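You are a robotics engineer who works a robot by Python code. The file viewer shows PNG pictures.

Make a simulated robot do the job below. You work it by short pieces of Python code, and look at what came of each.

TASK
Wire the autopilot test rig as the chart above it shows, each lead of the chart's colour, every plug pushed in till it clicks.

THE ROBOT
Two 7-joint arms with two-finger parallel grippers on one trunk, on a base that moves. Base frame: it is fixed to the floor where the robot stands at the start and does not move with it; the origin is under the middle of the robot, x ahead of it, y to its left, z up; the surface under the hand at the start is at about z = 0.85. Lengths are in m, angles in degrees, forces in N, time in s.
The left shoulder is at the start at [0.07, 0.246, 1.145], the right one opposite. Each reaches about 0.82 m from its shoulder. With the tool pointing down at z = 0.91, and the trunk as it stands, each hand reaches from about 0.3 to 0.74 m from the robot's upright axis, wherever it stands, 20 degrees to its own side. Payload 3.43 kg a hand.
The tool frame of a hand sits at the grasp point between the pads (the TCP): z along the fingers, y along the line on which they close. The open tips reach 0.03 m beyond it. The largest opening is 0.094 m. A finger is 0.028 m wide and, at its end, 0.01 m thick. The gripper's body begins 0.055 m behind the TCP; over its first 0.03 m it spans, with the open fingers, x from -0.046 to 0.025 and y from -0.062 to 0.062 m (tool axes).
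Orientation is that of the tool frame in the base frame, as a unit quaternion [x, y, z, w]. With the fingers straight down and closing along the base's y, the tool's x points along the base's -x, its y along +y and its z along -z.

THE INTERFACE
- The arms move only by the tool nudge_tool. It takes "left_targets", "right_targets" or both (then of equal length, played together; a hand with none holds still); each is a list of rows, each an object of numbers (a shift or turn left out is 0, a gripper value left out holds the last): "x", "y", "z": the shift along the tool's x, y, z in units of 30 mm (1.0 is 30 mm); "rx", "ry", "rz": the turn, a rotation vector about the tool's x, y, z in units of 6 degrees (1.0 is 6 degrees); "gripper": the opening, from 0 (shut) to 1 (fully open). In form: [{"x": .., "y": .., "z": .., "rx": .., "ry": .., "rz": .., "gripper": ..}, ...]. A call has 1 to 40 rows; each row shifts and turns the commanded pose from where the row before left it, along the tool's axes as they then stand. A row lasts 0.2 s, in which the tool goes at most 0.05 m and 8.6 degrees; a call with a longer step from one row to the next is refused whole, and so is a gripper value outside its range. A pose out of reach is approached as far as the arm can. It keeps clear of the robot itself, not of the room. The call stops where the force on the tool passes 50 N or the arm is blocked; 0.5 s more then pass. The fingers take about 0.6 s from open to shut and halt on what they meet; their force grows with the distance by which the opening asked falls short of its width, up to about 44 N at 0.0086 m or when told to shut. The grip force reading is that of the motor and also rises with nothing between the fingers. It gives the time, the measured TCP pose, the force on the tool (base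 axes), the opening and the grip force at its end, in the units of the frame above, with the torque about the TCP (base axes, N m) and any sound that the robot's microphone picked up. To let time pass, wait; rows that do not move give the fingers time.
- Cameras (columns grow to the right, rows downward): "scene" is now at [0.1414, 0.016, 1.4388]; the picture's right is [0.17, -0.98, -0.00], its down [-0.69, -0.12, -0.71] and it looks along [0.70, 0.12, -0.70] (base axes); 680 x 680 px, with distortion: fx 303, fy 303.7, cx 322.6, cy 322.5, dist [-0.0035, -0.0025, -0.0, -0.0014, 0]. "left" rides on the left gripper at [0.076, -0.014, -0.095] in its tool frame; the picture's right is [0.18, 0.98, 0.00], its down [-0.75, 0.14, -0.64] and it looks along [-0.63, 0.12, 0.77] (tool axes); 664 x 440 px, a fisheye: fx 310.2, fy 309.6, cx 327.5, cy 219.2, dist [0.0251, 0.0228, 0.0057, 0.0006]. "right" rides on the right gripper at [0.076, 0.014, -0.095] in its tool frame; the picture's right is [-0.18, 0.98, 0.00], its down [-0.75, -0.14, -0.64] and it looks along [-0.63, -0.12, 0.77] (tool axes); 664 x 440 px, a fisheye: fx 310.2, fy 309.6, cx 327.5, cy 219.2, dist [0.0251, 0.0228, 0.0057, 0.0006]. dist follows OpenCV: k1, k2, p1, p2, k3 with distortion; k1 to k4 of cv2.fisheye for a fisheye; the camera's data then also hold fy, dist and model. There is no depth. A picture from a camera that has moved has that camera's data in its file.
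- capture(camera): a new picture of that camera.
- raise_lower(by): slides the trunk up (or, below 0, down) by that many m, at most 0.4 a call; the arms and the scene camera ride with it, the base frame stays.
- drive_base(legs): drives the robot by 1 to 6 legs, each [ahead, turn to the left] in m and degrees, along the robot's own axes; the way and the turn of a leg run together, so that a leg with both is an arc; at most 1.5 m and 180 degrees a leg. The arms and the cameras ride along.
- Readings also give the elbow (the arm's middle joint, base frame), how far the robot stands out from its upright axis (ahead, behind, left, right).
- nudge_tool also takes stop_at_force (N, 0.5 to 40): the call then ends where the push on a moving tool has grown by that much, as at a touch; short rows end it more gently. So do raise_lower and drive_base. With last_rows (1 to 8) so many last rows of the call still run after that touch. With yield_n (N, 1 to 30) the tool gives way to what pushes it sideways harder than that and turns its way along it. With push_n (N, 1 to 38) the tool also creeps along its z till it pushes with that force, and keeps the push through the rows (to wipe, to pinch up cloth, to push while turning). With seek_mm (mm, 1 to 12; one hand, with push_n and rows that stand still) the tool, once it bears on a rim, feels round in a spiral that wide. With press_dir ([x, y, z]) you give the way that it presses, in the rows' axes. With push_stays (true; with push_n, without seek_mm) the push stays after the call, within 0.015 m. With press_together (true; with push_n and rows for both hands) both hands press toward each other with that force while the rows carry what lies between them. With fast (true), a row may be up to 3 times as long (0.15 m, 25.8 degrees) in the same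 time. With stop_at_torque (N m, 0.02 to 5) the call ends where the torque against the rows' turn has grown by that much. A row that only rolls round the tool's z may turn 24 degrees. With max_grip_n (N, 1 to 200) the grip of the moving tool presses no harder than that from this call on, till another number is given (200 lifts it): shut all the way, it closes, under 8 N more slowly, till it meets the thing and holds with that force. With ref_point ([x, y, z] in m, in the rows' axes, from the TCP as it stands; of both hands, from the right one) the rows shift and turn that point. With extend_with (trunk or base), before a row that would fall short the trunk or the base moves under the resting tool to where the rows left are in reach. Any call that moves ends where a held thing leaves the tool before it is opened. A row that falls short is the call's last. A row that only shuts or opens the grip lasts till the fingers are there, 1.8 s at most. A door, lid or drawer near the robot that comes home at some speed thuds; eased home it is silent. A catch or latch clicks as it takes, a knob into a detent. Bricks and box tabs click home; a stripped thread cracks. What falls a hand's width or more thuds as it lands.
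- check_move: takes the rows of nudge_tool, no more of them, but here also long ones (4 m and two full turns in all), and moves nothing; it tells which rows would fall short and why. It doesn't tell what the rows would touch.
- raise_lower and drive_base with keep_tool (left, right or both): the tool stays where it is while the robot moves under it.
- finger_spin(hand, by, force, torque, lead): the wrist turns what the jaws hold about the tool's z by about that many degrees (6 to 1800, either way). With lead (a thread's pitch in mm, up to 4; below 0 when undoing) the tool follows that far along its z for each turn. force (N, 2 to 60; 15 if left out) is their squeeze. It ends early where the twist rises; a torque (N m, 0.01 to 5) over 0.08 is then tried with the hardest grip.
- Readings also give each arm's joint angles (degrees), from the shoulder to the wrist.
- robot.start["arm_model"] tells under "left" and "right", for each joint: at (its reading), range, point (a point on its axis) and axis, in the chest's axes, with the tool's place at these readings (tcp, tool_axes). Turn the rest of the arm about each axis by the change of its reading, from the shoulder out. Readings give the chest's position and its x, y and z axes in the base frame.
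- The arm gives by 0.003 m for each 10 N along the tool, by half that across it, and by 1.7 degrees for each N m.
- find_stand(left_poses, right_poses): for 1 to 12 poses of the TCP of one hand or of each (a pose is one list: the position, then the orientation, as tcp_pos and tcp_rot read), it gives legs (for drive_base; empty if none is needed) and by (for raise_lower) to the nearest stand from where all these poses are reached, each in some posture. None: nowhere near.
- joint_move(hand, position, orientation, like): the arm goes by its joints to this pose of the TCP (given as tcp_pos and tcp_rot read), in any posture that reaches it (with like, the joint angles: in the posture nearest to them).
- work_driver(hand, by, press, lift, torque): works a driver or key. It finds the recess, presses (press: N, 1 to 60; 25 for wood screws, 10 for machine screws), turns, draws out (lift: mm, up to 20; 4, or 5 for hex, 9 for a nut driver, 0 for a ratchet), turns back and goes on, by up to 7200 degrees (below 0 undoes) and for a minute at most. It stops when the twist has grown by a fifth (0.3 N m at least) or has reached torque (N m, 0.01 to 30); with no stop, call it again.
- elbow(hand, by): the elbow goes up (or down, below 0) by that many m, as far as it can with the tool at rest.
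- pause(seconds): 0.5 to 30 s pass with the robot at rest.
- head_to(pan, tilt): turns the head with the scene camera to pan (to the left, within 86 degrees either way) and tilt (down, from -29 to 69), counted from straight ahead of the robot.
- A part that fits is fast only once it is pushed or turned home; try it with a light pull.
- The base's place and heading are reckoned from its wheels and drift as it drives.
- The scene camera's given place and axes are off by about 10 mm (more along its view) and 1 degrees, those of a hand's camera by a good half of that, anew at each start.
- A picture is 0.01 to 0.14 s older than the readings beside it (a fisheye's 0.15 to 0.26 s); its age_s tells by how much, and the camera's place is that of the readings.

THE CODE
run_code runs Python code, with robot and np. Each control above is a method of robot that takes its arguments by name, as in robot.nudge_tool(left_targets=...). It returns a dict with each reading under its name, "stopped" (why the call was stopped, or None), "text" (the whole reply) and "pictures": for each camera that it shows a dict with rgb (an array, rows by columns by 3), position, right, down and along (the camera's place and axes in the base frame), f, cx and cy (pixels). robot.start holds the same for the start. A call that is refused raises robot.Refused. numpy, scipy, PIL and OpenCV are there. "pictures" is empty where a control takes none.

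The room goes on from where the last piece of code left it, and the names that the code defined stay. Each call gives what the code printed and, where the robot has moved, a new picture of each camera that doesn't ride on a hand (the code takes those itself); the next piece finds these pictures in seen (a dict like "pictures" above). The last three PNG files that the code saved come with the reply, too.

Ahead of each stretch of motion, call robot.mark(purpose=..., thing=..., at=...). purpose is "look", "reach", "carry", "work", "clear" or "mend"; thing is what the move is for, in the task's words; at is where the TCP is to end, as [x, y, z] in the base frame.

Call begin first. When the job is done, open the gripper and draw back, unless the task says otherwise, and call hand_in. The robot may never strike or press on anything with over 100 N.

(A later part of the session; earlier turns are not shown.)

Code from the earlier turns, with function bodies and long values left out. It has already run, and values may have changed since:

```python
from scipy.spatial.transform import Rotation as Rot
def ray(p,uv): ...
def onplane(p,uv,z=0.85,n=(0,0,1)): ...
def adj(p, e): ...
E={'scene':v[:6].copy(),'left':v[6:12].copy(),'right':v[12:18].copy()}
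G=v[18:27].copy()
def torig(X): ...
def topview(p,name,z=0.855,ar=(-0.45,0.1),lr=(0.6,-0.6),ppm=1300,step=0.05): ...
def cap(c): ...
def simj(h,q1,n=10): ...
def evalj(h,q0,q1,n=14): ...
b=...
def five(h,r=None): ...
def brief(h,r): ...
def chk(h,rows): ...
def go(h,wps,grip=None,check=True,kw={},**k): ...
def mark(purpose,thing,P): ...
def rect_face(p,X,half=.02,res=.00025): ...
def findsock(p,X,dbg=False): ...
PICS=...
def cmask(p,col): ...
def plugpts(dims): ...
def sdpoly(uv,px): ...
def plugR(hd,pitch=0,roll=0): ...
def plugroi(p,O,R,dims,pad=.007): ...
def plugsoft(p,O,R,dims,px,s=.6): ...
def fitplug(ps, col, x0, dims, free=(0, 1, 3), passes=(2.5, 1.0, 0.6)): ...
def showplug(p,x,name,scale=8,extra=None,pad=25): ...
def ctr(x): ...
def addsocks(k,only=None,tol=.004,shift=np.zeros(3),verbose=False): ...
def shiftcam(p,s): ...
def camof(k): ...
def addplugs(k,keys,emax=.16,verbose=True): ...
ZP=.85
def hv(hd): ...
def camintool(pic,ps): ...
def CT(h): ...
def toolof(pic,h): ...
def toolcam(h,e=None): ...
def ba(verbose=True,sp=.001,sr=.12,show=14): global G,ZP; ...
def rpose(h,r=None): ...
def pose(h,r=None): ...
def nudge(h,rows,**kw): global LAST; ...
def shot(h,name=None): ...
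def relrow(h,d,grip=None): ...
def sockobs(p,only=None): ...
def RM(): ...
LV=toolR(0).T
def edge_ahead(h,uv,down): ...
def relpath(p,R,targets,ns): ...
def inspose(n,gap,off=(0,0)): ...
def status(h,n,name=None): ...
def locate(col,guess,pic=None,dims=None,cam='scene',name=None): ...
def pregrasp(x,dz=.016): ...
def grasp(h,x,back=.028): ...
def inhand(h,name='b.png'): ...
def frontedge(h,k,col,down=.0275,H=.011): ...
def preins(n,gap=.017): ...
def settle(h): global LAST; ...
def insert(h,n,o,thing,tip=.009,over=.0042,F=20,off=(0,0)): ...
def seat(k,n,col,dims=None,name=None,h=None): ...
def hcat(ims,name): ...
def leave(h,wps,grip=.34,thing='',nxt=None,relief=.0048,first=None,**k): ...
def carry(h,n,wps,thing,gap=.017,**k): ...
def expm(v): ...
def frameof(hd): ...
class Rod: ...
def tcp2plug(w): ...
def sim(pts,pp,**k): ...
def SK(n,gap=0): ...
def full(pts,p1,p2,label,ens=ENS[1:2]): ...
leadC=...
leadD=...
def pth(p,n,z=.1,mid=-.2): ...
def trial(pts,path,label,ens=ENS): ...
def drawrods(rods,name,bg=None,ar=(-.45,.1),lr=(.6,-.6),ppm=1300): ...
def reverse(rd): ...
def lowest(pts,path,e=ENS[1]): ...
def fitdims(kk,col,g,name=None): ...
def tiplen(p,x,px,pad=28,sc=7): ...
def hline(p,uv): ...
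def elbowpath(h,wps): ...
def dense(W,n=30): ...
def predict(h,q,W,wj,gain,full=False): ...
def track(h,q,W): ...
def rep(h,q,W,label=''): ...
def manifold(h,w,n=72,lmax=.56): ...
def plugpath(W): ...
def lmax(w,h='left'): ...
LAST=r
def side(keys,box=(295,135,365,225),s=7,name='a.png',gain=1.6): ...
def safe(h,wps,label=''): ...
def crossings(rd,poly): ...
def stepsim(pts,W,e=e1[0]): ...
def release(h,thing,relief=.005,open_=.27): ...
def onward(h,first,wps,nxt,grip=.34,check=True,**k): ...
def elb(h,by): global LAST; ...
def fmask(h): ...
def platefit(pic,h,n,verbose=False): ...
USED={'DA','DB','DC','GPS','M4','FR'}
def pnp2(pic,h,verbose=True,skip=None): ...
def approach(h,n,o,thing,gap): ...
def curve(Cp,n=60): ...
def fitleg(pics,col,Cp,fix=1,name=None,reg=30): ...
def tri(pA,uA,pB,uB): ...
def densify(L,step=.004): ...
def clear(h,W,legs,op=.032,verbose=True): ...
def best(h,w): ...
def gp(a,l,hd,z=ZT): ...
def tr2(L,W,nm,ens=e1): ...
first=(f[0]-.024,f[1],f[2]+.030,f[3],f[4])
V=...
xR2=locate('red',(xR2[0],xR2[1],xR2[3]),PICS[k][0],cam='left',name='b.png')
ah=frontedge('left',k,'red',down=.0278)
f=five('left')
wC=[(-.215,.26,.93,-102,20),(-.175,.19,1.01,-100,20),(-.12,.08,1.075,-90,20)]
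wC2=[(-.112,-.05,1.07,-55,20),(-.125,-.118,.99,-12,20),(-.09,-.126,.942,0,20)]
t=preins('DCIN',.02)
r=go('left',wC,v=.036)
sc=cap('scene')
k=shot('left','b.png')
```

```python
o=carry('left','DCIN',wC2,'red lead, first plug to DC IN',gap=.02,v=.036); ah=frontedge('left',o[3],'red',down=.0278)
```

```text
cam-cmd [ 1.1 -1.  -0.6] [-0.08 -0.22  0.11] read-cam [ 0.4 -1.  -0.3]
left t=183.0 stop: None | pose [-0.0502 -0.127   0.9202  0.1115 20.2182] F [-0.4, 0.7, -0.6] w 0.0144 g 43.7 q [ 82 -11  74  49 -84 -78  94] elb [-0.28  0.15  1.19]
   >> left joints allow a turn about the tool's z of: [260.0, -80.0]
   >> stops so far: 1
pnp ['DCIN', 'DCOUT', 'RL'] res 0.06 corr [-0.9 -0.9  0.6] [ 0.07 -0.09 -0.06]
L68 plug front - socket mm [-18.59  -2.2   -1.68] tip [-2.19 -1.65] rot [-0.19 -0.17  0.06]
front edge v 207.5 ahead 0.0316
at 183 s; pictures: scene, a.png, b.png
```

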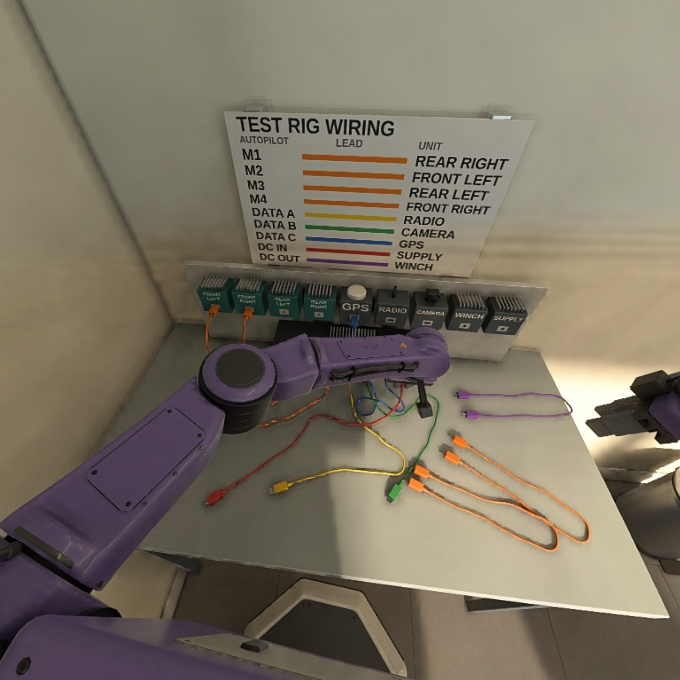

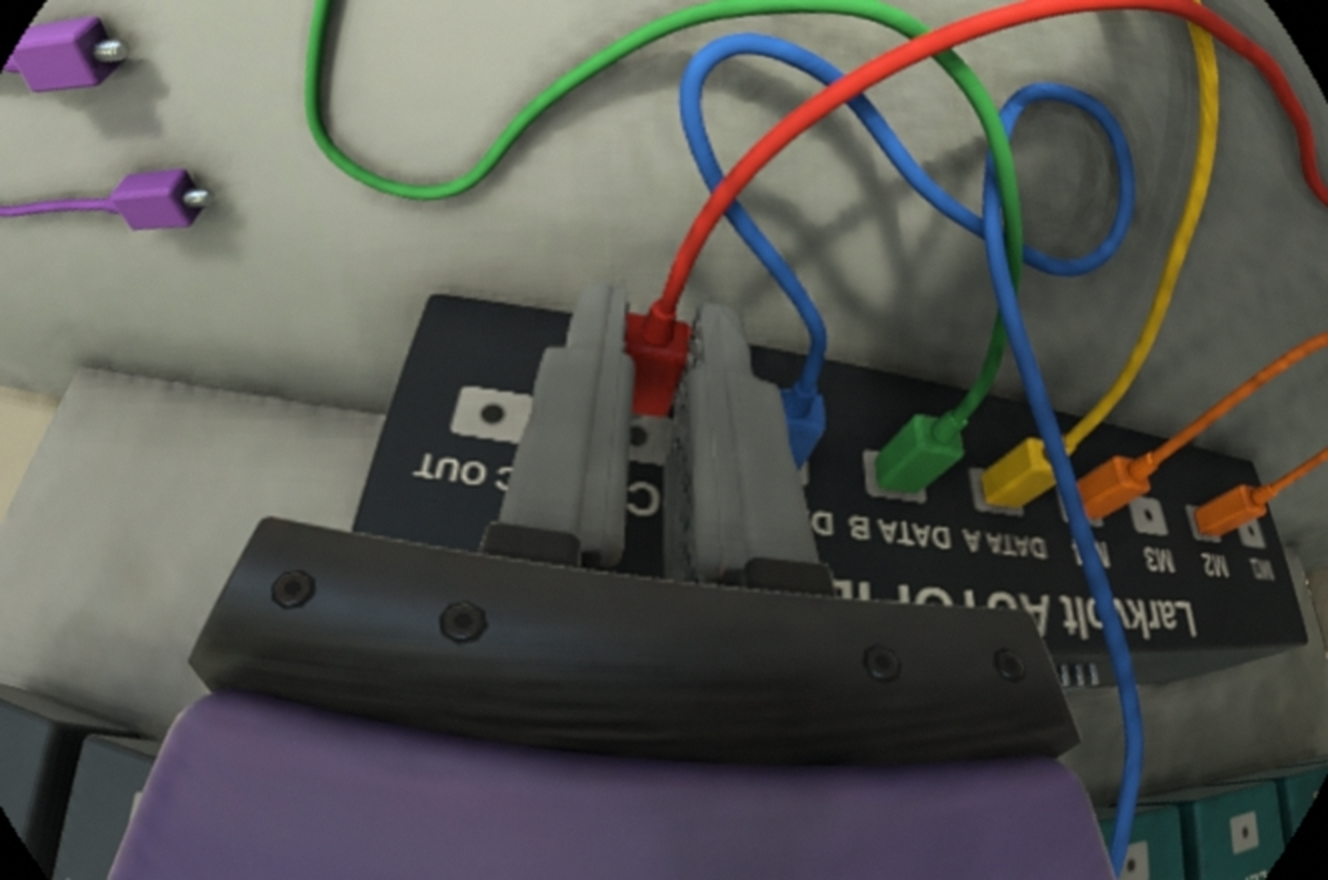

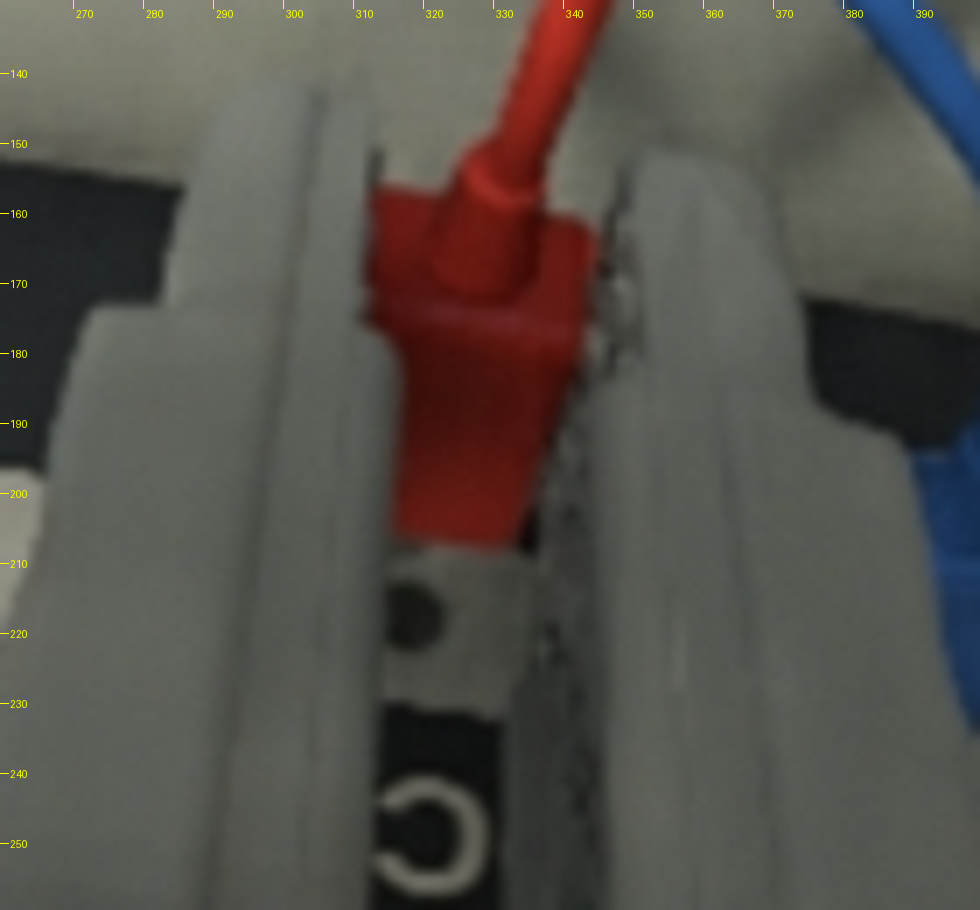

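```python
PIN=LV@np.array([.0319,0,-.0278])
o=status('left','DCIN'); o=approach('left','DCIN',o,'red plug into DC IN',.015)
if max(abs(o[2][1]),abs(o[2][2]))<.0012:
    o=insert('left','DCIN',o,'red plug into DC IN',tip=.010,over=.007,F=22)
```

```text
pnp ['DCIN', 'DCOUT', 'RL'] res 0.07 corr [-0.9 -0.9  0.6] [ 0.07 -0.08 -0.06]
L69 plug front - socket mm [-18.03  -2.2   -1.68] tip [-2.19 -1.66] rot [-0.19 -0.17  0.07]
   cam-cmd [-1.3 -0.1 -0.8] [-0.15  0.04  0.11] read-cam [ 2.6 -1.1  0.4]
left t=184.3 stop: None | pose [-0.0484 -0.125   0.9212  0.1587 20.0082] F [0.0, 0.2, 0.1] w 0.0144 g 44.0 q [ 82 -11  74  49 -84 -78  94] elb [-0.28  0.15  1.19]
   >> left joints allow a turn about the tool's z of: [260.0, -80.0]
   >> stops so far: 1
pnp ['DCOUT', 'RL'] res 0.04 corr [-0.7  0.6  1.8] [ 0.03 -0.1  -0.06]
L70 plug front - socket mm [-14.53   0.36   0.02] tip [0.37 0.02] rot [-0.15  0.    0.1 ]
   cam-cmd [-3.5 -1.1 -0.1] [0.41 1.25 0.03] read-cam [-1.   0.   0.7]
left t=187.7 stop: None | pose [-0.0303 -0.1264  0.9211  0.0769 18.7581] F [-12.8, -0.6, -3.5] w 0.0144 g 44.0 q [ 80 -16  75  37 -81 -78  85] elb [-0.29  0.12  1.19]
   >> left joints allow a turn about the tool's z of: [250.0, -80.0]
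   >> heard: snap
   >> stops so far: 1
pnp ['DCOUT'] res 0.00 corr [ 0.3 -0.1  0.1] [0.   0.01 0.  ]
L71 plug front - socket mm [ 0.95  0.14 -0.51] tip [ 0.15 -0.7 ] rot [0.53 1.25 0.09]
at 188 s; pictures: scene, b.png
```

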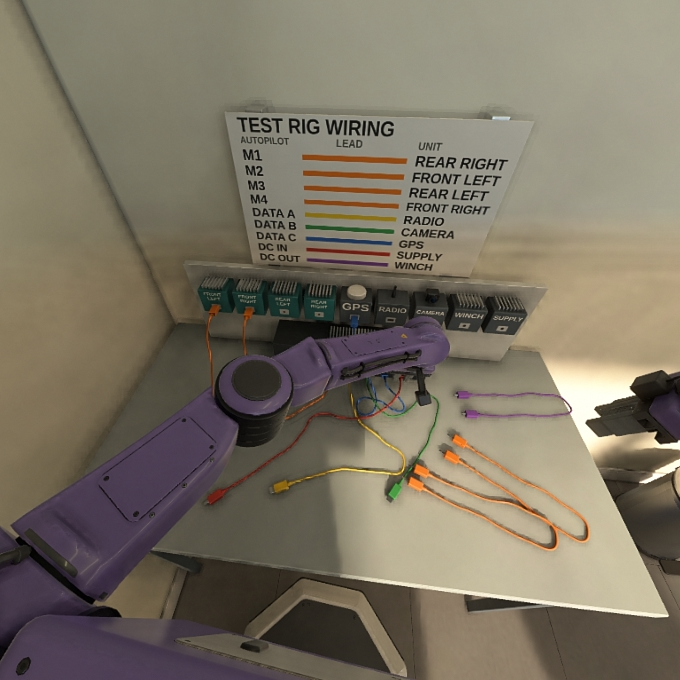

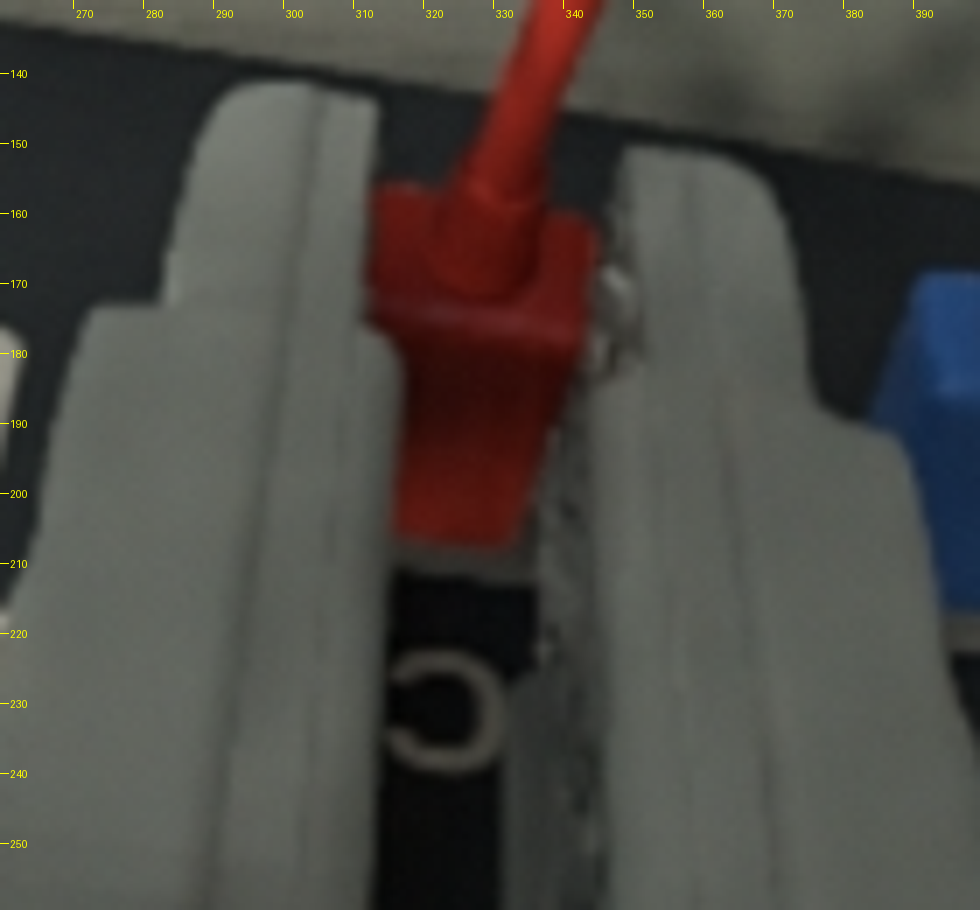

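```python
USED.add('DCIN'); sc=adj(cap('scene'),E['scene'])
print('leg feet',np.round(torig(onplane(sc,np.array([[200,570],[470,607]],float),0.0)),2))
print('bumper z=.25',np.round(torig(onplane(sc,np.array([[302,580],[375,590],[248,630],[405,672]],float),0.25)),2))
p=adj(PICS['L65'][0],E['left']); print(list(PICS)[-8:], np.round(torig(p['position']),3))
ax=np.array([-.633,.012]); c0=torig(p['position'])[0]
for uv in [(230,410),(200,480),(160,335),(90,260)]:
    r_=ray(p,np.array([uv],float)/2)[0]; d=torig(p['position']+r_)[0]-c0; u=d[:2]/np.linalg.norm(d[:2]); print(uv,'dist of ray from axis %.3f'%np.cross(u,ax-c0[:2]),'z at closest %.2f'%(c0[2]+d[2]/np.linalg.norm(d[:2])*(u@(ax-c0[:2]))))
print(LAST['stands out'],LAST['robot x, y, heading'],G)
```

```text
leg feet [[-0.39  0.51  0.  ]
 [-0.38 -0.52  0.  ]]
bumper z=.25 [[-0.39  0.09  0.25]
 [-0.39 -0.14  0.25]
 [-0.52  0.23  0.25]
 [-0.56 -0.22  0.25]]
['L64', 'L65', 'L66', 'L67', 'L68', 'L69', 'L70', 'L71'] [[-0.209  0.373  0.964]]
(230, 410) dist of ray from axis -0.011 z at closest 0.74
(200, 480) dist of ray from axis -0.011 z at closest 0.81
(160, 335) dist of ray from axis 0.076 z at closest 0.71
(90, 260) dist of ray from axis 0.161 z at closest 0.69
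[0.636, 0.272, 0.314, 0.598] [0.1801, -0.0236, 9.2] [0.7992 0.1076 0.893  0.2277 0.042  0.0352 0.0001 1.029  0.084 ]
at 188 s; pictures: none, as the robot has not moved
```

```python
def turned(deg):
    L=dict(LAST); Rz=Rot.from_euler('z',deg,degrees=True).as_matrix(); b=np.r_[LAST['robot x, y, heading'][:2],0]
    L['chest position']=(b+Rz@(np.array(LAST['chest position'])-b)).tolist(); L['chest axes']=(Rz@np.array(LAST['chest axes']).T).T.tolist(); return L
keyp={'M1':preins('M1',-.008),'RL':preins('RL',-.008),'RR':preins('RR',-.008),'Rf':gp(-.335,.26,130),'C1':gp(-.255,-.137,72),'D1':gp(-.193,-.22,63),'C2':gp(-.2,-.17,-75),'D2':gp(-.15,-.27,-75),'P1':gp(-.087,-.283,91),'P2':gp(0,-.277,25),'SUP':preins('SUPPLY',-.008),'Y':gp(-.305,.14,115),'Gr':gp(-.287,-.098,150)}
L0=LAST
for deg in (14,18,22):
    LAST=turned(deg) if LAST is L0 else None
    print(deg,{n:(b[0],b[1][1],b[1][3]) if (b:=best('right',w)) else None for n,w in keyp.items()}); LAST=L0
```

```text
14 {'M1': (17, -5, 47), 'RL': (14, -8, 40), 'RR': (35, 12, 65), 'Rf': (23, 0, 83), 'C1': (8, 44, 135), 'D1': (19, 57, 124), 'C2': (9, -14, 118), 'D2': (22, 1, 114), 'P1': (57, 67, 86), 'P2': (53, 61, 91), 'SUP': (53, 72, 90), 'Y': (35, 13, 109), 'Gr': (24, 39, 119)}
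18 {'M1': (25, 3, 56), 'RL': (24, 1, 51), 'RR': (42, 20, 72), 'Rf': (28, 5, 88), 'C1': (6, 45, 138), 'D1': (17, 58, 126), 'C2': (8, 58, 122), 'D2': (18, 3, 117), 'P1': (54, 79, 89), 'P2': (49, 66, 94), 'SUP': (50, 79, 94), 'Y': (31, 11, 112), 'Gr': (21, 42, 123)}
22 {'M1': (33, 11, 63), 'RL': (32, 10, 59), 'RR': (50, 27, 78), 'Rf': (33, 11, 92), 'C1': (4, 54, 140), 'D1': (15, 106, 128), 'C2': (8, 64, 125), 'D2': (19, -3, 120), 'P1': (43, 85, 92), 'P2': (46, 79, 97), 'SUP': (29, 10, 97), 'Y': (28, 15, 116), 'Gr': (18, 45, 126)}
at 188 s; pictures: none, as the robot has not moved
```

```python
sc=cap('scene'); xC1=locate('orange',(-.255,-.137,72),sc); xC2=locate('orange',(-.226,-.151,70),sc); xD1=locate('orange',(-.193,-.22,63),sc); xD2=locate('orange',(-.154,-.244,59),sc)
print(np.round(leadC,3).tolist(),np.round(leadD,3).tolist())
gC=gp(xC1[0],xC1[1],xC1[3]); gD=gp(xD1[0],xD1[1],xD1[3])
def endp(n): t=preins(n,.024); return [(-.16,t[1]-.02,.98,0,20),(-.095,t[1],.94,0,20),t,preins(n,0)]
c2={'C M3 a':(leadC,[gC,(-.275,-.16,.92,62,20),(-.33,-.14,.95,25,20),(-.32,-.02,.98,0,20)]+endp('M3')),
'C M1 a':(leadC,[gC,(-.275,-.16,.92,62,20),(-.33,-.14,.95,25,20),(-.32,0,.98,0,20)]+endp('M1')),
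'C M3 hi':(leadC,[gC,(-.27,-.16,.93,62,20),(-.29,-.13,1.02,25,20),(-.28,-.02,1.08,0,20)]+endp('M3')),
'D M1 a':(leadD,[gD,(-.215,-.24,.92,55,20),(-.28,-.22,.98,20,20),(-.29,-.05,1.04,0,20)]+endp('M1')),
'D M3 a':(leadD,[gD,(-.215,-.24,.92,55,20),(-.28,-.22,.98,20,20),(-.29,-.05,1.04,0,20)]+endp('M3')),
'D M1 hi':(leadD,[gD,(-.21,-.24,.93,55,20),(-.22,-.21,1.04,30,20),(-.22,-.05,1.1,10,20)]+endp('M1'))}
outs=[]
for nm,(L,W) in c2.items(): outs+=tr2(L,W,nm)
drawrods(outs,'a.png')
LAST=turned(14)
for w in (gp(-.22,-.16,-80),gp(-.15,-.26,-80)):
    for m,q,e in manifold('right',w,24):
        if 20<q[0]<170: print('  ',int(m),np.round(q).astype(int),np.round(e,3))
    print()
LAST=L0
```

```text
plug orange [-0.2539 -0.1362] head 68.8 err 0.25
plug orange [-0.2294 -0.1495] head 75.5 err 0.28
plug orange [-0.1904 -0.2206] head 64.8 err 0.22
plug orange [-0.1514 -0.2448] head 58.7 err 0.21
[[-0.226, -0.151], [-0.241, -0.182], [-0.258, -0.23], [-0.273, -0.285], [-0.275, -0.335], [-0.29, -0.375], [-0.31, -0.4], [-0.335, -0.395], [-0.344, -0.37], [-0.33, -0.325], [-0.305, -0.275], [-0.288, -0.22], [-0.269, -0.168], [-0.255, -0.137]] [[-0.152, -0.246], [-0.171, -0.275], [-0.198, -0.315], [-0.228, -0.365], [-0.245, -0.41], [-0.27, -0.445], [-0.295, -0.467], [-0.32, -0.455], [-0.325, -0.43], [-0.305, -0.395], [-0.275, -0.35], [-0.24, -0.305], [-0.207, -0.252], [-0.191, -0.222]]
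C M3 a [-0.255, -0.157, 0.005, -110.0, 0.0] a range [-0.256 -0.228] bight [-0.25  0.09  0.  ]
C M1 a [-0.256, -0.099, 0.005, -112.0, 0.0] a range [-0.259 -0.228] bight [-0.25  0.14  0.  ]
C M3 hi [-0.176, -0.11, 0.005, -90.0, 0.0] a range [-0.256 -0.163] bight [-0.26  0.12  0.  ]
D M1 a [-0.202, -0.207, 0.005, -82.0, -177.0] a range [-0.201 -0.173] bight [-0.25  0.07  0.01]
D M3 a [-0.183, -0.236, 0.005, -69.0, -176.0] a range [-0.192 -0.173] bight [-0.27  0.03  0.01]
D M1 hi [-0.099, -0.15, 0.005, -51.0, -177.0] a range [-0.192 -0.093] bight [-0.26  0.07  0.01]
   6 [ 113   27   33  120  -76  -71 -165] [-0.252 -0.287  1.316]
   10 [ 103   37   45  120  -78  -86 -162] [-0.257 -0.332  1.269]
   12 [  88   46   61  120  -80 -101 -159] [-0.273 -0.365  1.214]
   15 [  69   50   81  120  -81 -117 -157] [-0.298 -0.384  1.157]
   17 [  47   50  104  120  -82 -132 -154] [-0.331 -0.388  1.1  ]
   15 [  29   44  123  120  -82 -149 -151] [-0.369 -0.377  1.047]
   0 [128 -11  12 120 -51 -29 171] [-0.298 -0.114  1.389]
   2 [ 120   15   25  120  -71  -57 -169] [-0.257 -0.233  1.354]

   1 [122 -21 -15 112  21 -17  88] [-0.298 -0.078  1.357]
   14 [125  -8  -7 112 -29 -20 131] [-0.281 -0.135  1.375]
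   17 [125   5   0 112 -56 -30 155] [-0.271 -0.197  1.379]
   6 [124  18   8 112 -68 -43 165] [-0.267 -0.258  1.369]
   1 [122  31  16 112 -75 -56 171] [-0.271 -0.316  1.344]
at 188 s; pictures: a.png
```

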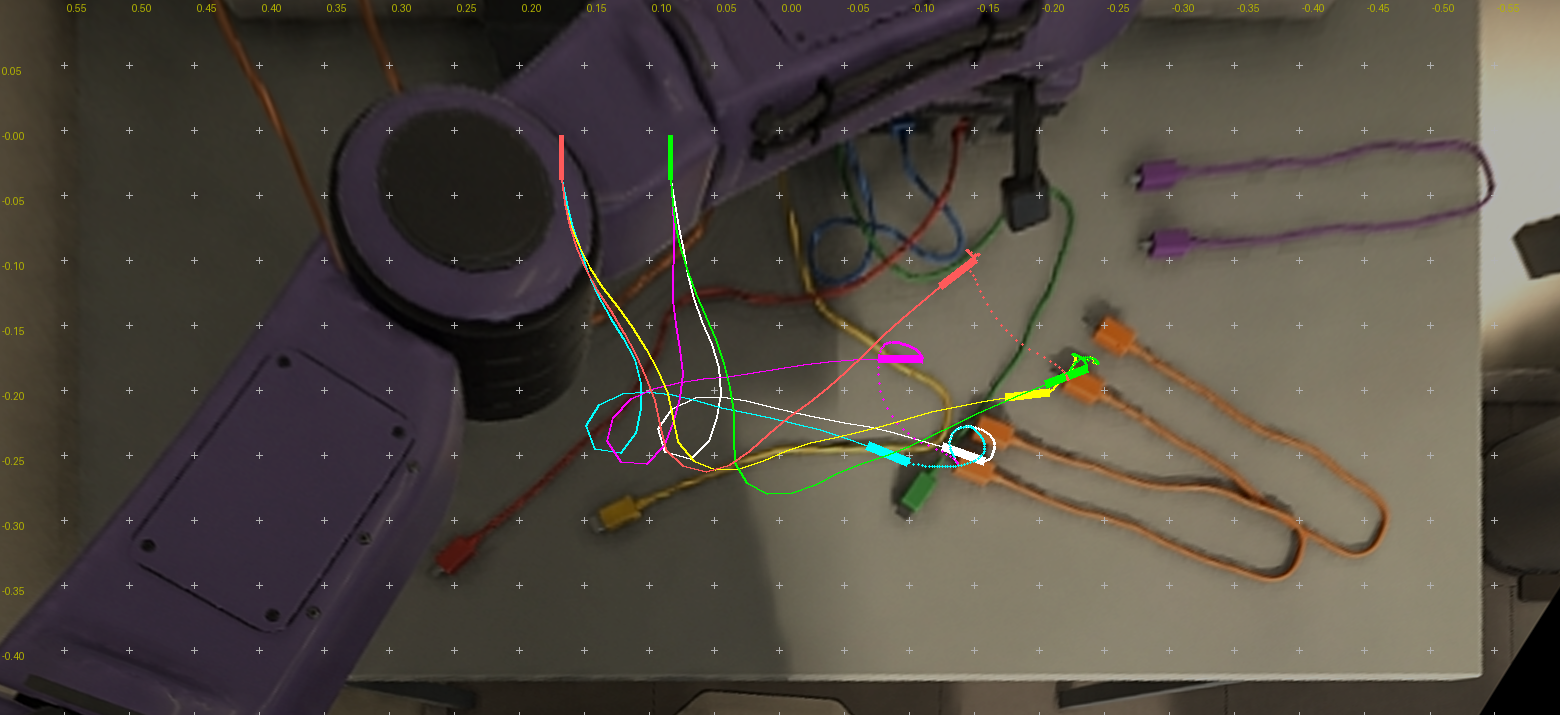

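```python
gC2=gp(xC2[0],xC2[1],73); gD2=gp(xD2[0],xD2[1],xD2[3])
def endq(n): t=preins(n,.024); return [(-.13,t[1]-.012,1.0,10,20),(-.09,t[1],.943,0,20),t,preins(n,0)]
c2={'C2 M1 a':(leadC,[gC2,(-.23,-.17,.93,75,20),(-.18,-.11,1.02,80,20),(-.135,0,1.08,75,20),(-.13,.1,1.07,45,20)]+endq('M1')),
'C2 M3 a':(leadC,[gC2,(-.23,-.17,.93,75,20),(-.18,-.13,1.02,80,20),(-.135,-.05,1.08,75,20),(-.13,.03,1.07,45,20)]+endq('M3')),
'C2 M1 b':(leadC,[gC2,(-.225,-.175,.93,75,20),(-.15,-.17,1.02,80,20),(-.11,-.08,1.1,80,20),(-.12,.08,1.09,45,20)]+endq('M1')),
'D2 M3 a':(leadD,[gD2,(-.16,-.26,.93,60,20),(-.14,-.2,1.02,65,20),(-.13,-.08,1.08,60,20),(-.13,.03,1.06,35,20)]+endq('M3')),
'D2 M1 a':(leadD,[gD2,(-.16,-.26,.93,60,20),(-.14,-.2,1.02,65,20),(-.13,-.06,1.08,60,20),(-.13,.08,1.06,35,20)]+endq('M1')),
'C1 M1':(leadC[::-1],[gC,(-.275,-.16,.92,62,20),(-.31,-.13,.96,25,20),(-.30,0,1.0,0,20)]+endp('M1')),
'C1 M3':(leadC[::-1],[gC,(-.275,-.16,.92,62,20),(-.31,-.13,.96,25,20),(-.30,-.02,1.0,0,20)]+endp('M3')),
'D1 M1':(leadD[::-1],[gD,(-.21,-.24,.93,55,20),(-.26,-.21,1.0,25,20),(-.26,-.05,1.06,5,20)]+endp('M1'))}
outs=[]
for nm,(L,W) in c2.items(): outs+=tr2(L,W,nm)
bg0=adj(cap('scene'),E['scene']); drawrods(outs,'a.png')
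```

```text
C2 M1 a [-0.365, -0.064, 0.005, -176.0, 0.0] a range [-0.365 -0.252] bight [-0.09 -0.03  0.  ]
C2 M3 a [-0.361, -0.064, 0.005, 163.0, 0.0] a range [-0.361 -0.252] bight [-0.09 -0.12  0.  ]
C2 M1 b [-0.342, -0.126, 0.005, -158.0, 0.0] a range [-0.342 -0.253] bight [-0.08 -0.03  0.  ]
D2 M3 a [-0.359, -0.033, 0.005, 159.0, 0.0] a range [-0.359 -0.184] bight [-0.1  -0.12  0.  ]
D2 M1 a [-0.376, -0.044, 0.005, -174.0, 0.0] a range [-0.376 -0.184] bight [-0.1  -0.03  0.  ]
C1 M1 [-0.206, -0.164, 0.005, -85.0, 0.0] a range [-0.225 -0.182] bight [-0.27  0.11  0.  ]
C1 M3 [-0.193, -0.175, 0.005, -75.0, 0.0] a range [-0.225 -0.181] bight [-0.28  0.09  0.  ]
D1 M1 [-0.182, -0.208, 0.005, -81.0, 0.0] a range [-0.182 -0.123] bight [-0.26  0.06  0.  ]
at 188 s; pictures: a.png
```

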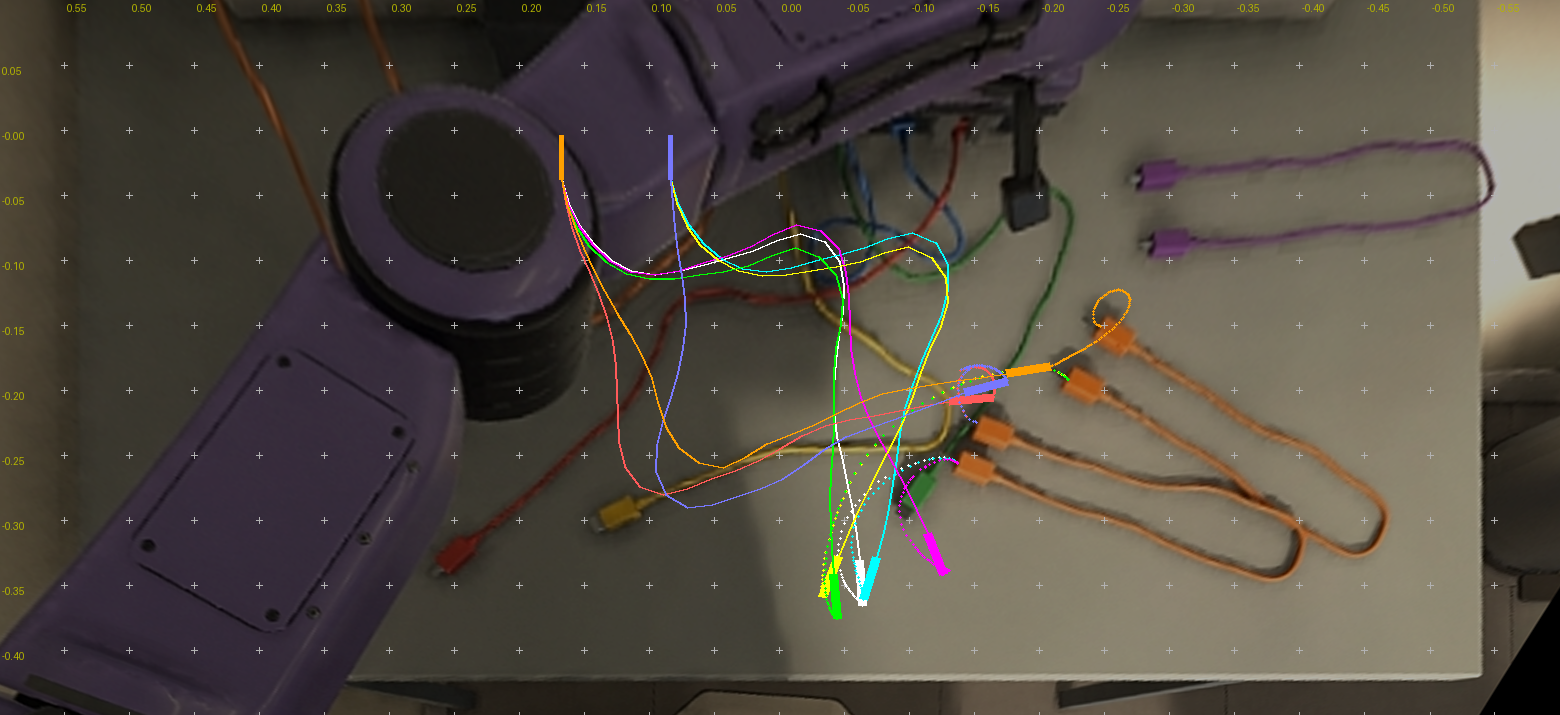

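```python
assert LAST is L0
xRf=locate('red',(-.34,.265,130),cap('scene'))
for h,nm,w in [('right','RR',preins('RR',0)),('right','RR push',preins('RR',-.008)),('right','M3 push',preins('M3',-.008)),('right','Rf',gp(xRf[0],xRf[1],xRf[3])),
   ('right','C1',gC),('right','D1',gD)]+[('left','D2 %s'%(x,),gp(*x)) for x in [(-.15,-.27,-70),(-.16,-.25,-72),(-.17,-.23,-75),(-.18,-.21,-80),(-.12,-.23,-60)]]:
    print(h,nm,best(h,w))
def endu(n): t=preins(n,.024); return [(-.13,t[1]-.025,1.07,0,20),(-.06,t[1],1.06,0,20),t,preins(n,0)]
c2={'C M3 a':(leadC[::-1],[gC,(-.275,-.165,.92,58,20),(-.31,-.15,.95,15,10),(-.31,-.03,1.0,-5,10)]+endp('M3')),
'C M3 b':(leadC[::-1],[gC,(-.275,-.185,.92,58,15),(-.31,-.19,.95,10,5),(-.31,-.06,1.0,-15,5)]+endp('M3')),
'D RR a':(leadD[::-1],[gD,(-.21,-.24,.93,55,20),(-.26,-.21,1.0,25,10),(-.26,-.05,1.06,5,10)]+endu('RR')),
'D RR b':(leadD[::-1],[gD,(-.21,-.24,.93,55,20),(-.27,-.2,.98,20,10),(-.29,-.04,1.04,0,10),(-.22,.06,1.07,0,15)]+endu('RR'))}
outs=[]
for nm,(L,W) in c2.items():
    outs+=tr2(L,W,nm); print('    ',[best('right',w)[0] if best('right',w) else None for w in W[1:-2]])
drawrods(outs,'a.png')
```

```text
plug red [-0.336   0.2593] head 131.4 err 0.20
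right RR (6, [90, -16, 89, 37, -77, -91, 78], [-0.3, -0.15, 1.24])
right RR push (3, [90, -19, 89, 30, -77, -90, 74], [-0.31, -0.13, 1.24])
right M3 push (9, [72, -13, 94, 42, -100, -84, 80], [-0.31, -0.16, 1.15])
right Rf (5, [56, -18, 92, 67, -82, -90, -26], [-0.35, -0.14, 1.09])
right C1 (18, [119, 35, 24, 125, -100, -21, 18], [-0.37, -0.41, 1.33])
right D1 (31, [118, 47, 23, 112, -65, -27, -22], [-0.4, -0.45, 1.31])
left D2 (-0.15, -0.27, -70) (4, [66, -18, 90, 47, -92, -71, 21], [-0.31, 0.12, 1.13])
left D2 (-0.16, -0.25, -72) (11, [65, -12, 91, 57, -94, -73, 23], [-0.3, 0.15, 1.12])
left D2 (-0.17, -0.23, -75) (16, [64, -6, 92, 65, -95, -75, 23], [-0.3, 0.18, 1.11])
left D2 (-0.18, -0.21, -80) (21, [63, -1, 92, 72, -94, -76, 19], [-0.29, 0.2, 1.11])
left D2 (-0.12, -0.23, -60) (11, [65, -11, 92, 55, -97, -73, 32], [-0.3, 0.15, 1.12])
C M3 a [-0.202, -0.188, 0.005, -78.0, 0.0] a range [-0.225 -0.188] bight [-0.28  0.08  0.  ]
     [10, 3, 14, 30, 21]
C M3 b [-0.209, -0.188, 0.005, -80.0, 0.0] a range [-0.225 -0.194] bight [-0.28  0.08  0.  ]
     [11, 4, 13, 30, 21]
D RR a [-0.168, -0.223, 0.006, -94.0, 7.0] a range [-0.168 -0.123] bight [-0.17  0.06  0.  ]
     [23, 8, 18, 29, 18]
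D RR b [-0.194, -0.213, 0.006, -99.0, 8.0] a range [-0.194 -0.128] bight [-0.17  0.07  0.  ]
     [23, 7, 15, 32, 29, 18]
at 188 s; pictures: a.png
```

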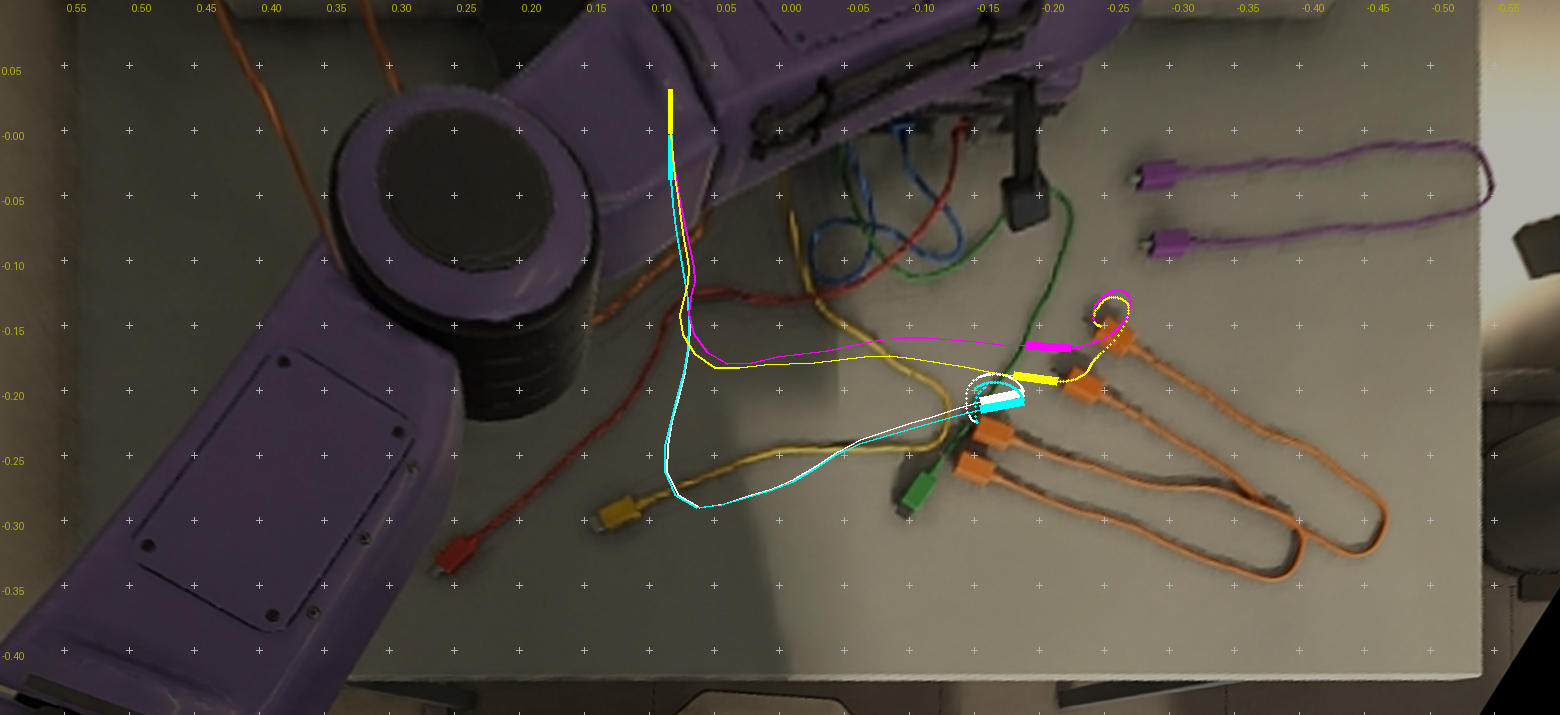

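```python
f=five('left'); firstL=(f[0]-.022,f[1],f[2]+.036,f[3],f[4])
wL=[(-.135,-.10,1.05,0,20),(-.135,.08,1.12,0,20),(-.085,.25,1.13,5,20)]
Q,el=rep('left',LAST['left_joint angles'],[tuple(f),firstL]+wL,'left wait'); qW1=Q[-1]; print(lmax(wL[-1]))
gC2p=gp(-.205,-.186,-79)
Q,el=rep('left',qW1,[wL[-1],(-.16,.05,1.09,-25,20),(-.205,-.13,.97,-72,20),gC2p],'left to C2')
fr=five('right'); pgC=pregrasp(xC1)
wRr=[(-.24,-.27,1.0,58,20),(pgC[0],pgC[1]-.012,.925,67,20),pgC]
Q,el=rep('right',LAST['right_joint angles'],[tuple(fr)]+wRr+[gC],'right reach'); qC=Q[-1]
for w in ([(-.272,-.165,.915,58,17),(-.30,-.145,.945,18,4),(-.305,-.03,1.0,-5,8)],[(-.272,-.165,.915,58,15),(-.305,-.15,.95,15,-3),(-.31,-.04,1.02,-8,0)]):
    W=[gC]+w+endp('M3')+[preins('M3',-.008)]; Q,el=rep('right',qC,W,'right carry'); print(np.round(Q[::5]).astype(int))
    tr2(leadC[::-1],W[:-1],'C')
sn=stepsim(leadC[::-1],W[:-1]); drawrods([rd for w_,rd in sn[1:9]],'a.png',ar=(-.5,.05),lr=(.3,-.55),ppm=1600)
for w_,rd in sn: print(np.round(w_,2),'z of leg',np.round(rd.P[[10,13,16,19,22],2]*1000))
```

```text
left wait margins [60  8 67 28 83 64 56] q6 [-100.  -78.] elb l max 0.487 end [109  63  80 111 -66 -99  88] [-0.38  0.49  1.28]
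0.488
left to C2 margins [61 27 62 25 73 65 82] q6 [-99. -68.] elb l max 0.487 end [ 72   4  81  83 -91 -68  27] [-0.27  0.23  1.14]
right reach margins [ 32  55 100  12  67  71 159] q6 [-93. -40.] elb l max -0.465 end [105  52  41 125 -97 -40  13] [-0.4  -0.47  1.26]
right carry margins [48  6 87 10 67 96 47] q6 [-68. -40.] elb l max -0.147 end [ 87 -17  60  42 -69 -68  79] [-0.31 -0.15  1.21]
[[105  52  41 125 -97 -40  13]
 [112  51  41 133 -96 -53  45]
 [115  43  43 134 -87 -62  71]
 [118  35  47 134 -78 -64  96]
 [122  14  58 127 -67 -66 124]
 [117   3  59 109 -72 -67 120]
 [106  -6  58  84 -73 -67 106]
 [ 91 -14  59  52 -71 -67  85]]
C [-0.196, -0.178, 0.005, -76.0, 0.0] a range [-0.225 -0.183] bight [-0.28  0.09  0.  ]
right carry margins [42  5 90 12 67 99 57] q6 [-65. -40.] elb l max -0.142 end [ 90 -18  54  42 -63 -65  78] [-0.31 -0.14  1.22]
[[105  52  41 125 -97 -40  13]
 [113  48  41 132 -91 -56  46]
 [117  40  42 131 -77 -63  68]
 [121  35  44 131 -66 -64  86]
 [128  18  55 127 -52 -64 112]
 [125   3  57 113 -61 -62 115]
 [114  -7  54  90 -69 -61 107]
 [ 97 -14  52  60 -67 -62  89]]
C [-0.201, -0.187, 0.005, -78.0, 0.0] a range [-0.225 -0.187] bight [-0.28  0.08  0.  ]
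[-0.26 -0.16  0.88 68.75 20.  ] z of leg [2. 2. 2. 1. 1.]
[-0.27 -0.16  0.92 57.23 14.65] z of leg [1. 1. 2. 1. 1.]
[-0.28 -0.16  0.93 45.61  8.64] z of leg [2. 1. 2. 1. 1.]
[-0.29 -0.16  0.93 33.94  2.44] z of leg [2. 1. 2. 1. 1.]
[-0.3  -0.15  0.94 22.45 -1.99] z of leg [3. 1. 2. 1. 1.]
[-0.31 -0.14  0.96 10.88 -2.9 ] z of leg [5. 1. 2. 1. 1.]
[-0.31 -0.09  1.   -2.66 -1.67] z of leg [13.  0.  2.  2.  1.]
[-0.31 -0.03  1.02 -7.92  0.54] z of leg [18.  0.  2.  2.  1.]
[-0.27  0.01  1.01 -5.4   7.49] z of leg [18.  0.  2.  2.  1.]
[-0.21  0.04  1.   -1.68 16.22] z of leg [15.  0.  2.  2.  1.]
[-0.16  0.07  0.98  0.   20.  ] z of leg [10.  1.  2.  2.  1.]
[-0.11  0.08  0.95  0.   20.  ] z of leg [4. 1. 2. 2. 1.]
[-0.05  0.08  0.92  0.   20.  ] z of leg [2. 1. 2. 1. 1.]
[-0.03  0.08  0.92  0.   20.  ] z of leg [2. 1. 2. 1. 1.]
at 188 s; pictures: a.png
```

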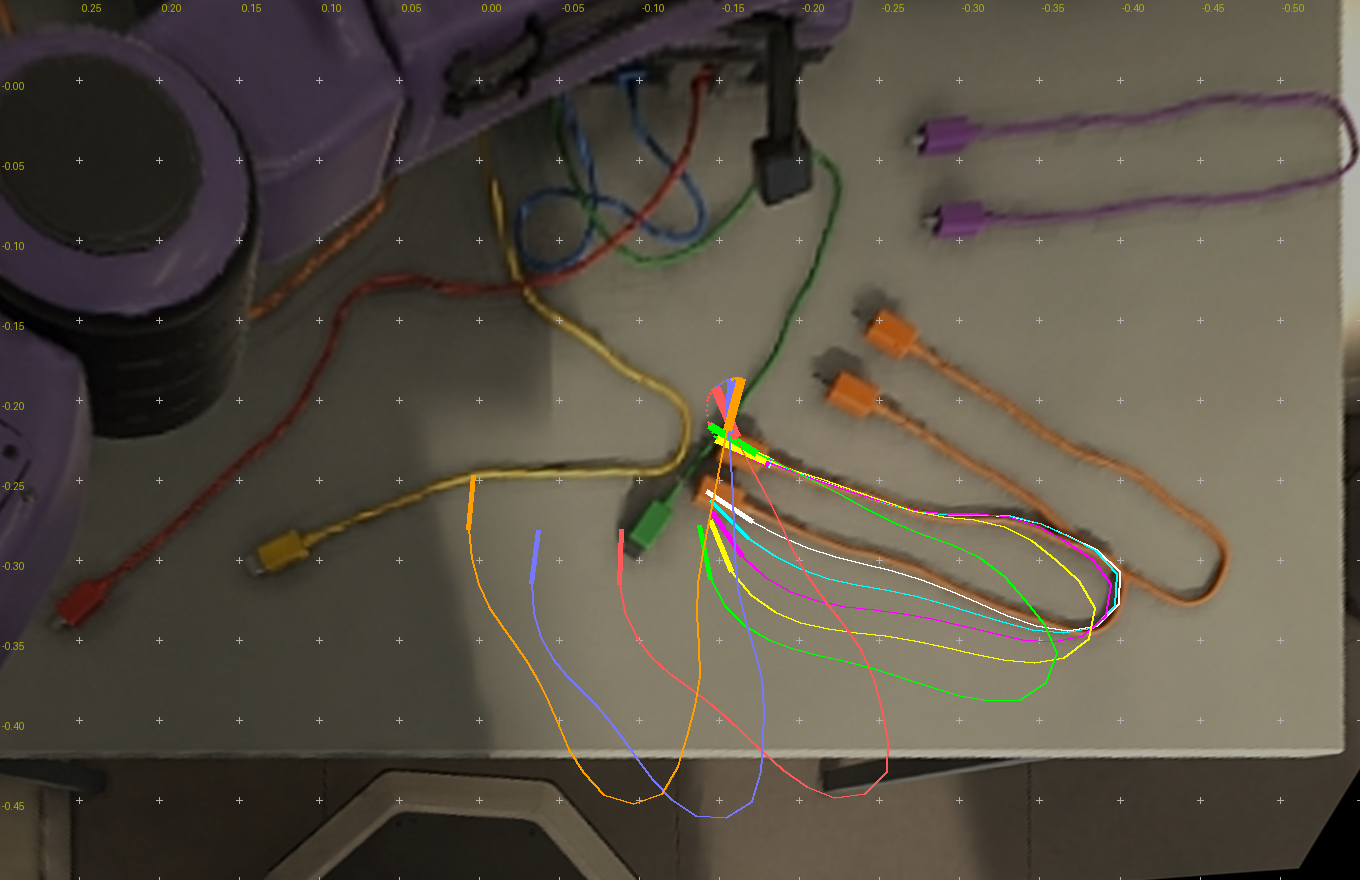

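```python
for e in [(-.03,.26,1.17,10,20),(-.02,.28,1.17,25,20),(-.03,.25,1.2,15,20),(-.04,.27,1.16,35,20)]:
    Q,el=rep('left',LAST['left_joint angles'],[tuple(f),firstL,(-.125,-.10,1.06,0,20),(-.10,.08,1.15,e[3]/2,20),e],str(e))
outs=[]
for w in ([(-.272,-.168,.92,56,15),(-.305,-.17,.98,12,-5),(-.31,-.09,1.08,-10,-8),(-.27,.03,1.10,-10,5)],[(-.272,-.172,.92,56,15),(-.305,-.2,1.0,12,-8),(-.31,-.14,1.12,-12,-10),(-.28,0,1.15,-12,0)]):
    W=[gC]+w+[(-.17,.08,1.02,-3,18),(-.095,.084,.945,0,20),preins('M3',.024),preins('M3',0)]; Q,el=rep('right',qC,W+[preins('M3',-.008)],'right carry')
    sn=stepsim(leadC[::-1],W); outs.append(sn)
    for w_,rd in sn: print(np.round(w_,2),rd.free(),np.round(rd.P[21],3),np.round(rd.P[17],3))
```

```text
(-0.03, 0.26, 1.17, 10, 20) margins [58  8 64 36 83 60 58] q6 [-104.  -78.] elb l max 0.459 end [ 110   54   83   95  -61 -104   86] [-0.35  0.46  1.3 ]
(-0.02, 0.28, 1.17, 25, 20) margins [56  8 67 36 83 57 55] q6 [-107.  -78.] elb l max 0.451 end [ 112   52   78   91  -61 -106  100] [-0.35  0.45  1.31]
(-0.03, 0.25, 1.2, 15, 20) margins [56  8 66 36 83 55 57] q6 [-109.  -78.] elb l max 0.446 end [ 114   51   81   92  -57 -109   94] [-0.34  0.45  1.32]
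(-0.04, 0.27, 1.16, 35, 20) margins [54  8 68 36 83 56 50] q6 [-108.  -78.] elb l max 0.450 end [ 115   52   74   95  -59 -108  115] [-0.35  0.45  1.32]
right carry margins [32  3 86 10 67 90 63] q6 [-74. -40.] elb l max -0.134 end [ 92 -20  47  42 -56 -62  76] [-0.31 -0.13  1.23]
[-0.26 -0.16  0.88 68.75 20.  ] [-0.225 -0.151  0.005 64.     0.   ] [-0.27  -0.274  0.001] [-0.278 -0.351  0.002]
[-0.27 -0.17  0.92 57.22 15.5 ] [-0.225 -0.151  0.005 64.     0.   ] [-0.27  -0.274  0.001] [-0.278 -0.351  0.002]
[-0.28 -0.17  0.94 45.58 10.05] [-0.225 -0.151  0.005 64.     0.   ] [-0.27  -0.274  0.001] [-0.278 -0.351  0.002]
[-0.29 -0.17  0.95 33.85  3.81] [-0.225 -0.151  0.005 64.     0.   ] [-0.27  -0.273  0.001] [-0.279 -0.35   0.002]
[-0.3  -0.17  0.96 22.28 -1.75] [-0.224 -0.149  0.005 65.     0.   ] [-0.27  -0.272  0.001] [-0.285 -0.348  0.002]
[-0.31 -0.17  0.98 11.12 -5.17] [-0.222 -0.147  0.005 64.     1.   ] [-0.274 -0.268  0.001] [-0.301 -0.34   0.002]
[-0.31 -0.14  1.03 -2.14 -7.09] [-0.201 -0.148  0.005 32.     2.   ] [-0.308 -0.224  0.002] [-0.367 -0.273  0.002]
[-0.31 -0.09  1.08 -9.99 -8.  ] [-0.189 -0.163  0.005 -3.     6.   ] [-0.32  -0.162  0.002] [-0.397 -0.167  0.002]
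[ -0.3   -0.03   1.09 -10.    -3.8 ] [ -0.189  -0.174   0.006 -26.      8.   ] [-0.309 -0.123  0.002] [-0.384 -0.102  0.002]
[ -0.27   0.02   1.1  -10.     4.02] [ -0.192  -0.182   0.006 -45.     13.   ] [-0.291 -0.096  0.002] [-0.357 -0.055  0.002]
[-0.24  0.06  1.08 -8.24 10.68] [ -0.194  -0.183   0.006 -51.      7.   ] [-0.282 -0.086  0.002] [-0.345 -0.041  0.002]
[-0.19  0.08  1.04 -4.25 16.67] [ -0.195  -0.183   0.005 -55.      3.   ] [-0.278 -0.082  0.002] [-0.34  -0.036  0.002]
[-0.15  0.08  1.   -1.68 18.99] [ -0.196  -0.184   0.005 -58.      1.   ] [-0.273 -0.079  0.001] [-0.333 -0.029  0.002]
[-0.1   0.08  0.95 -0.05 19.97] [ -0.197  -0.185   0.005 -63.      0.   ] [-0.266 -0.074  0.001] [-0.32  -0.018  0.002]
[-0.05  0.08  0.92  0.   20.  ] [ -0.201  -0.188   0.005 -73.      0.   ] [-0.248 -0.066  0.001] [-0.291 -0.001  0.002]
[-0.03  0.08  0.92  0.   20.  ] [ -0.204  -0.188   0.005 -78.      0.   ] [-0.239 -0.062  0.001] [-0.276  0.006  0.002]
right carry margins [23  1 87 10 67 82 69] q6 [-82. -40.] elb l max -0.128 end [ 94 -22  42  42 -50 -59  74] [-0.31 -0.13  1.23]
[-0.26 -0.16  0.88 68.75 20.  ] [-0.225 -0.151  0.005 64.     0.   ] [-0.27  -0.274  0.001] [-0.278 -0.351  0.002]
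[-0.27 -0.17  0.92 57.04 15.45] [-0.225 -0.151  0.005 64.     0.   ] [-0.27  -0.274  0.001] [-0.278 -0.351  0.002]
[-0.28 -0.18  0.94 45.26  9.18] [-0.225 -0.152  0.005 64.     0.   ] [-0.271 -0.274  0.001] [-0.279 -0.351  0.002]
[-0.29 -0.19  0.96 33.43  1.56] [-0.225 -0.152  0.005 64.     0.   ] [-0.271 -0.274  0.001] [-0.279 -0.351  0.002]
[-0.3  -0.2   0.98 21.7  -5.02] [-0.225 -0.151  0.005 64.     0.   ] [-0.271 -0.274  0.001] [-0.279 -0.351  0.002]
[-0.31 -0.2   1.01 10.15 -8.23] [-0.224 -0.151  0.005 64.     1.   ] [-0.273 -0.272  0.001] [-0.293 -0.347  0.002]
[-0.31 -0.18  1.07 -3.93 -9.47] [-0.202 -0.153  0.005 32.     4.   ] [-0.31  -0.228  0.002] [-0.372 -0.272  0.002]
[ -0.31  -0.14   1.12 -11.99 -10.  ] [-0.178 -0.176  0.008  2.    68.   ] [-0.308 -0.179  0.004] [-0.385 -0.17   0.003]
[ -0.3   -0.09   1.14 -12.    -7.51] [ -0.177  -0.188   0.007 -20.     86.   ] [-0.298 -0.139  0.004] [-0.364 -0.1    0.005]
[ -0.29  -0.02   1.15 -12.    -2.15] [ -0.183  -0.197   0.007 -43.     88.   ] [-0.275 -0.104  0.004] [-0.325 -0.045  0.006]
[ -0.27   0.02   1.14 -11.32   3.46] [ -0.187  -0.198   0.007 -54.     87.   ] [-0.263 -0.092  0.004] [-0.305 -0.027  0.004]
[-0.23  0.05  1.1  -8.08 10.6 ] [ -0.18   -0.191   0.006 -64.      8.   ] [-0.246 -0.078  0.002] [-0.301 -0.023  0.002]
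[-0.19  0.08  1.04 -4.29 16.55] [ -0.182  -0.187   0.005 -68.      1.   ] [-0.246 -0.073  0.001] [-0.309 -0.028  0.002]
[-0.15  0.08  1.   -1.78 18.92] [ -0.183  -0.186   0.005 -68.      0.   ] [-0.247 -0.073  0.001] [-0.311 -0.029  0.002]
[-0.1   0.08  0.95 -0.06 19.96] [ -0.182  -0.186   0.005 -68.      0.   ] [-0.247 -0.073  0.001] [-0.307 -0.024  0.002]
[-0.05  0.08  0.92  0.   20.  ] [ -0.182  -0.186   0.005 -68.      0.   ] [-0.239 -0.068  0.001] [-0.287 -0.007  0.002]
[-0.03  0.08  0.92  0.   20.  ] [ -0.184  -0.187   0.005 -74.      0.   ] [-0.23  -0.065  0.001] [-0.272  0.     0.002]
at 188 s; pictures: none, as the robot has not moved
```

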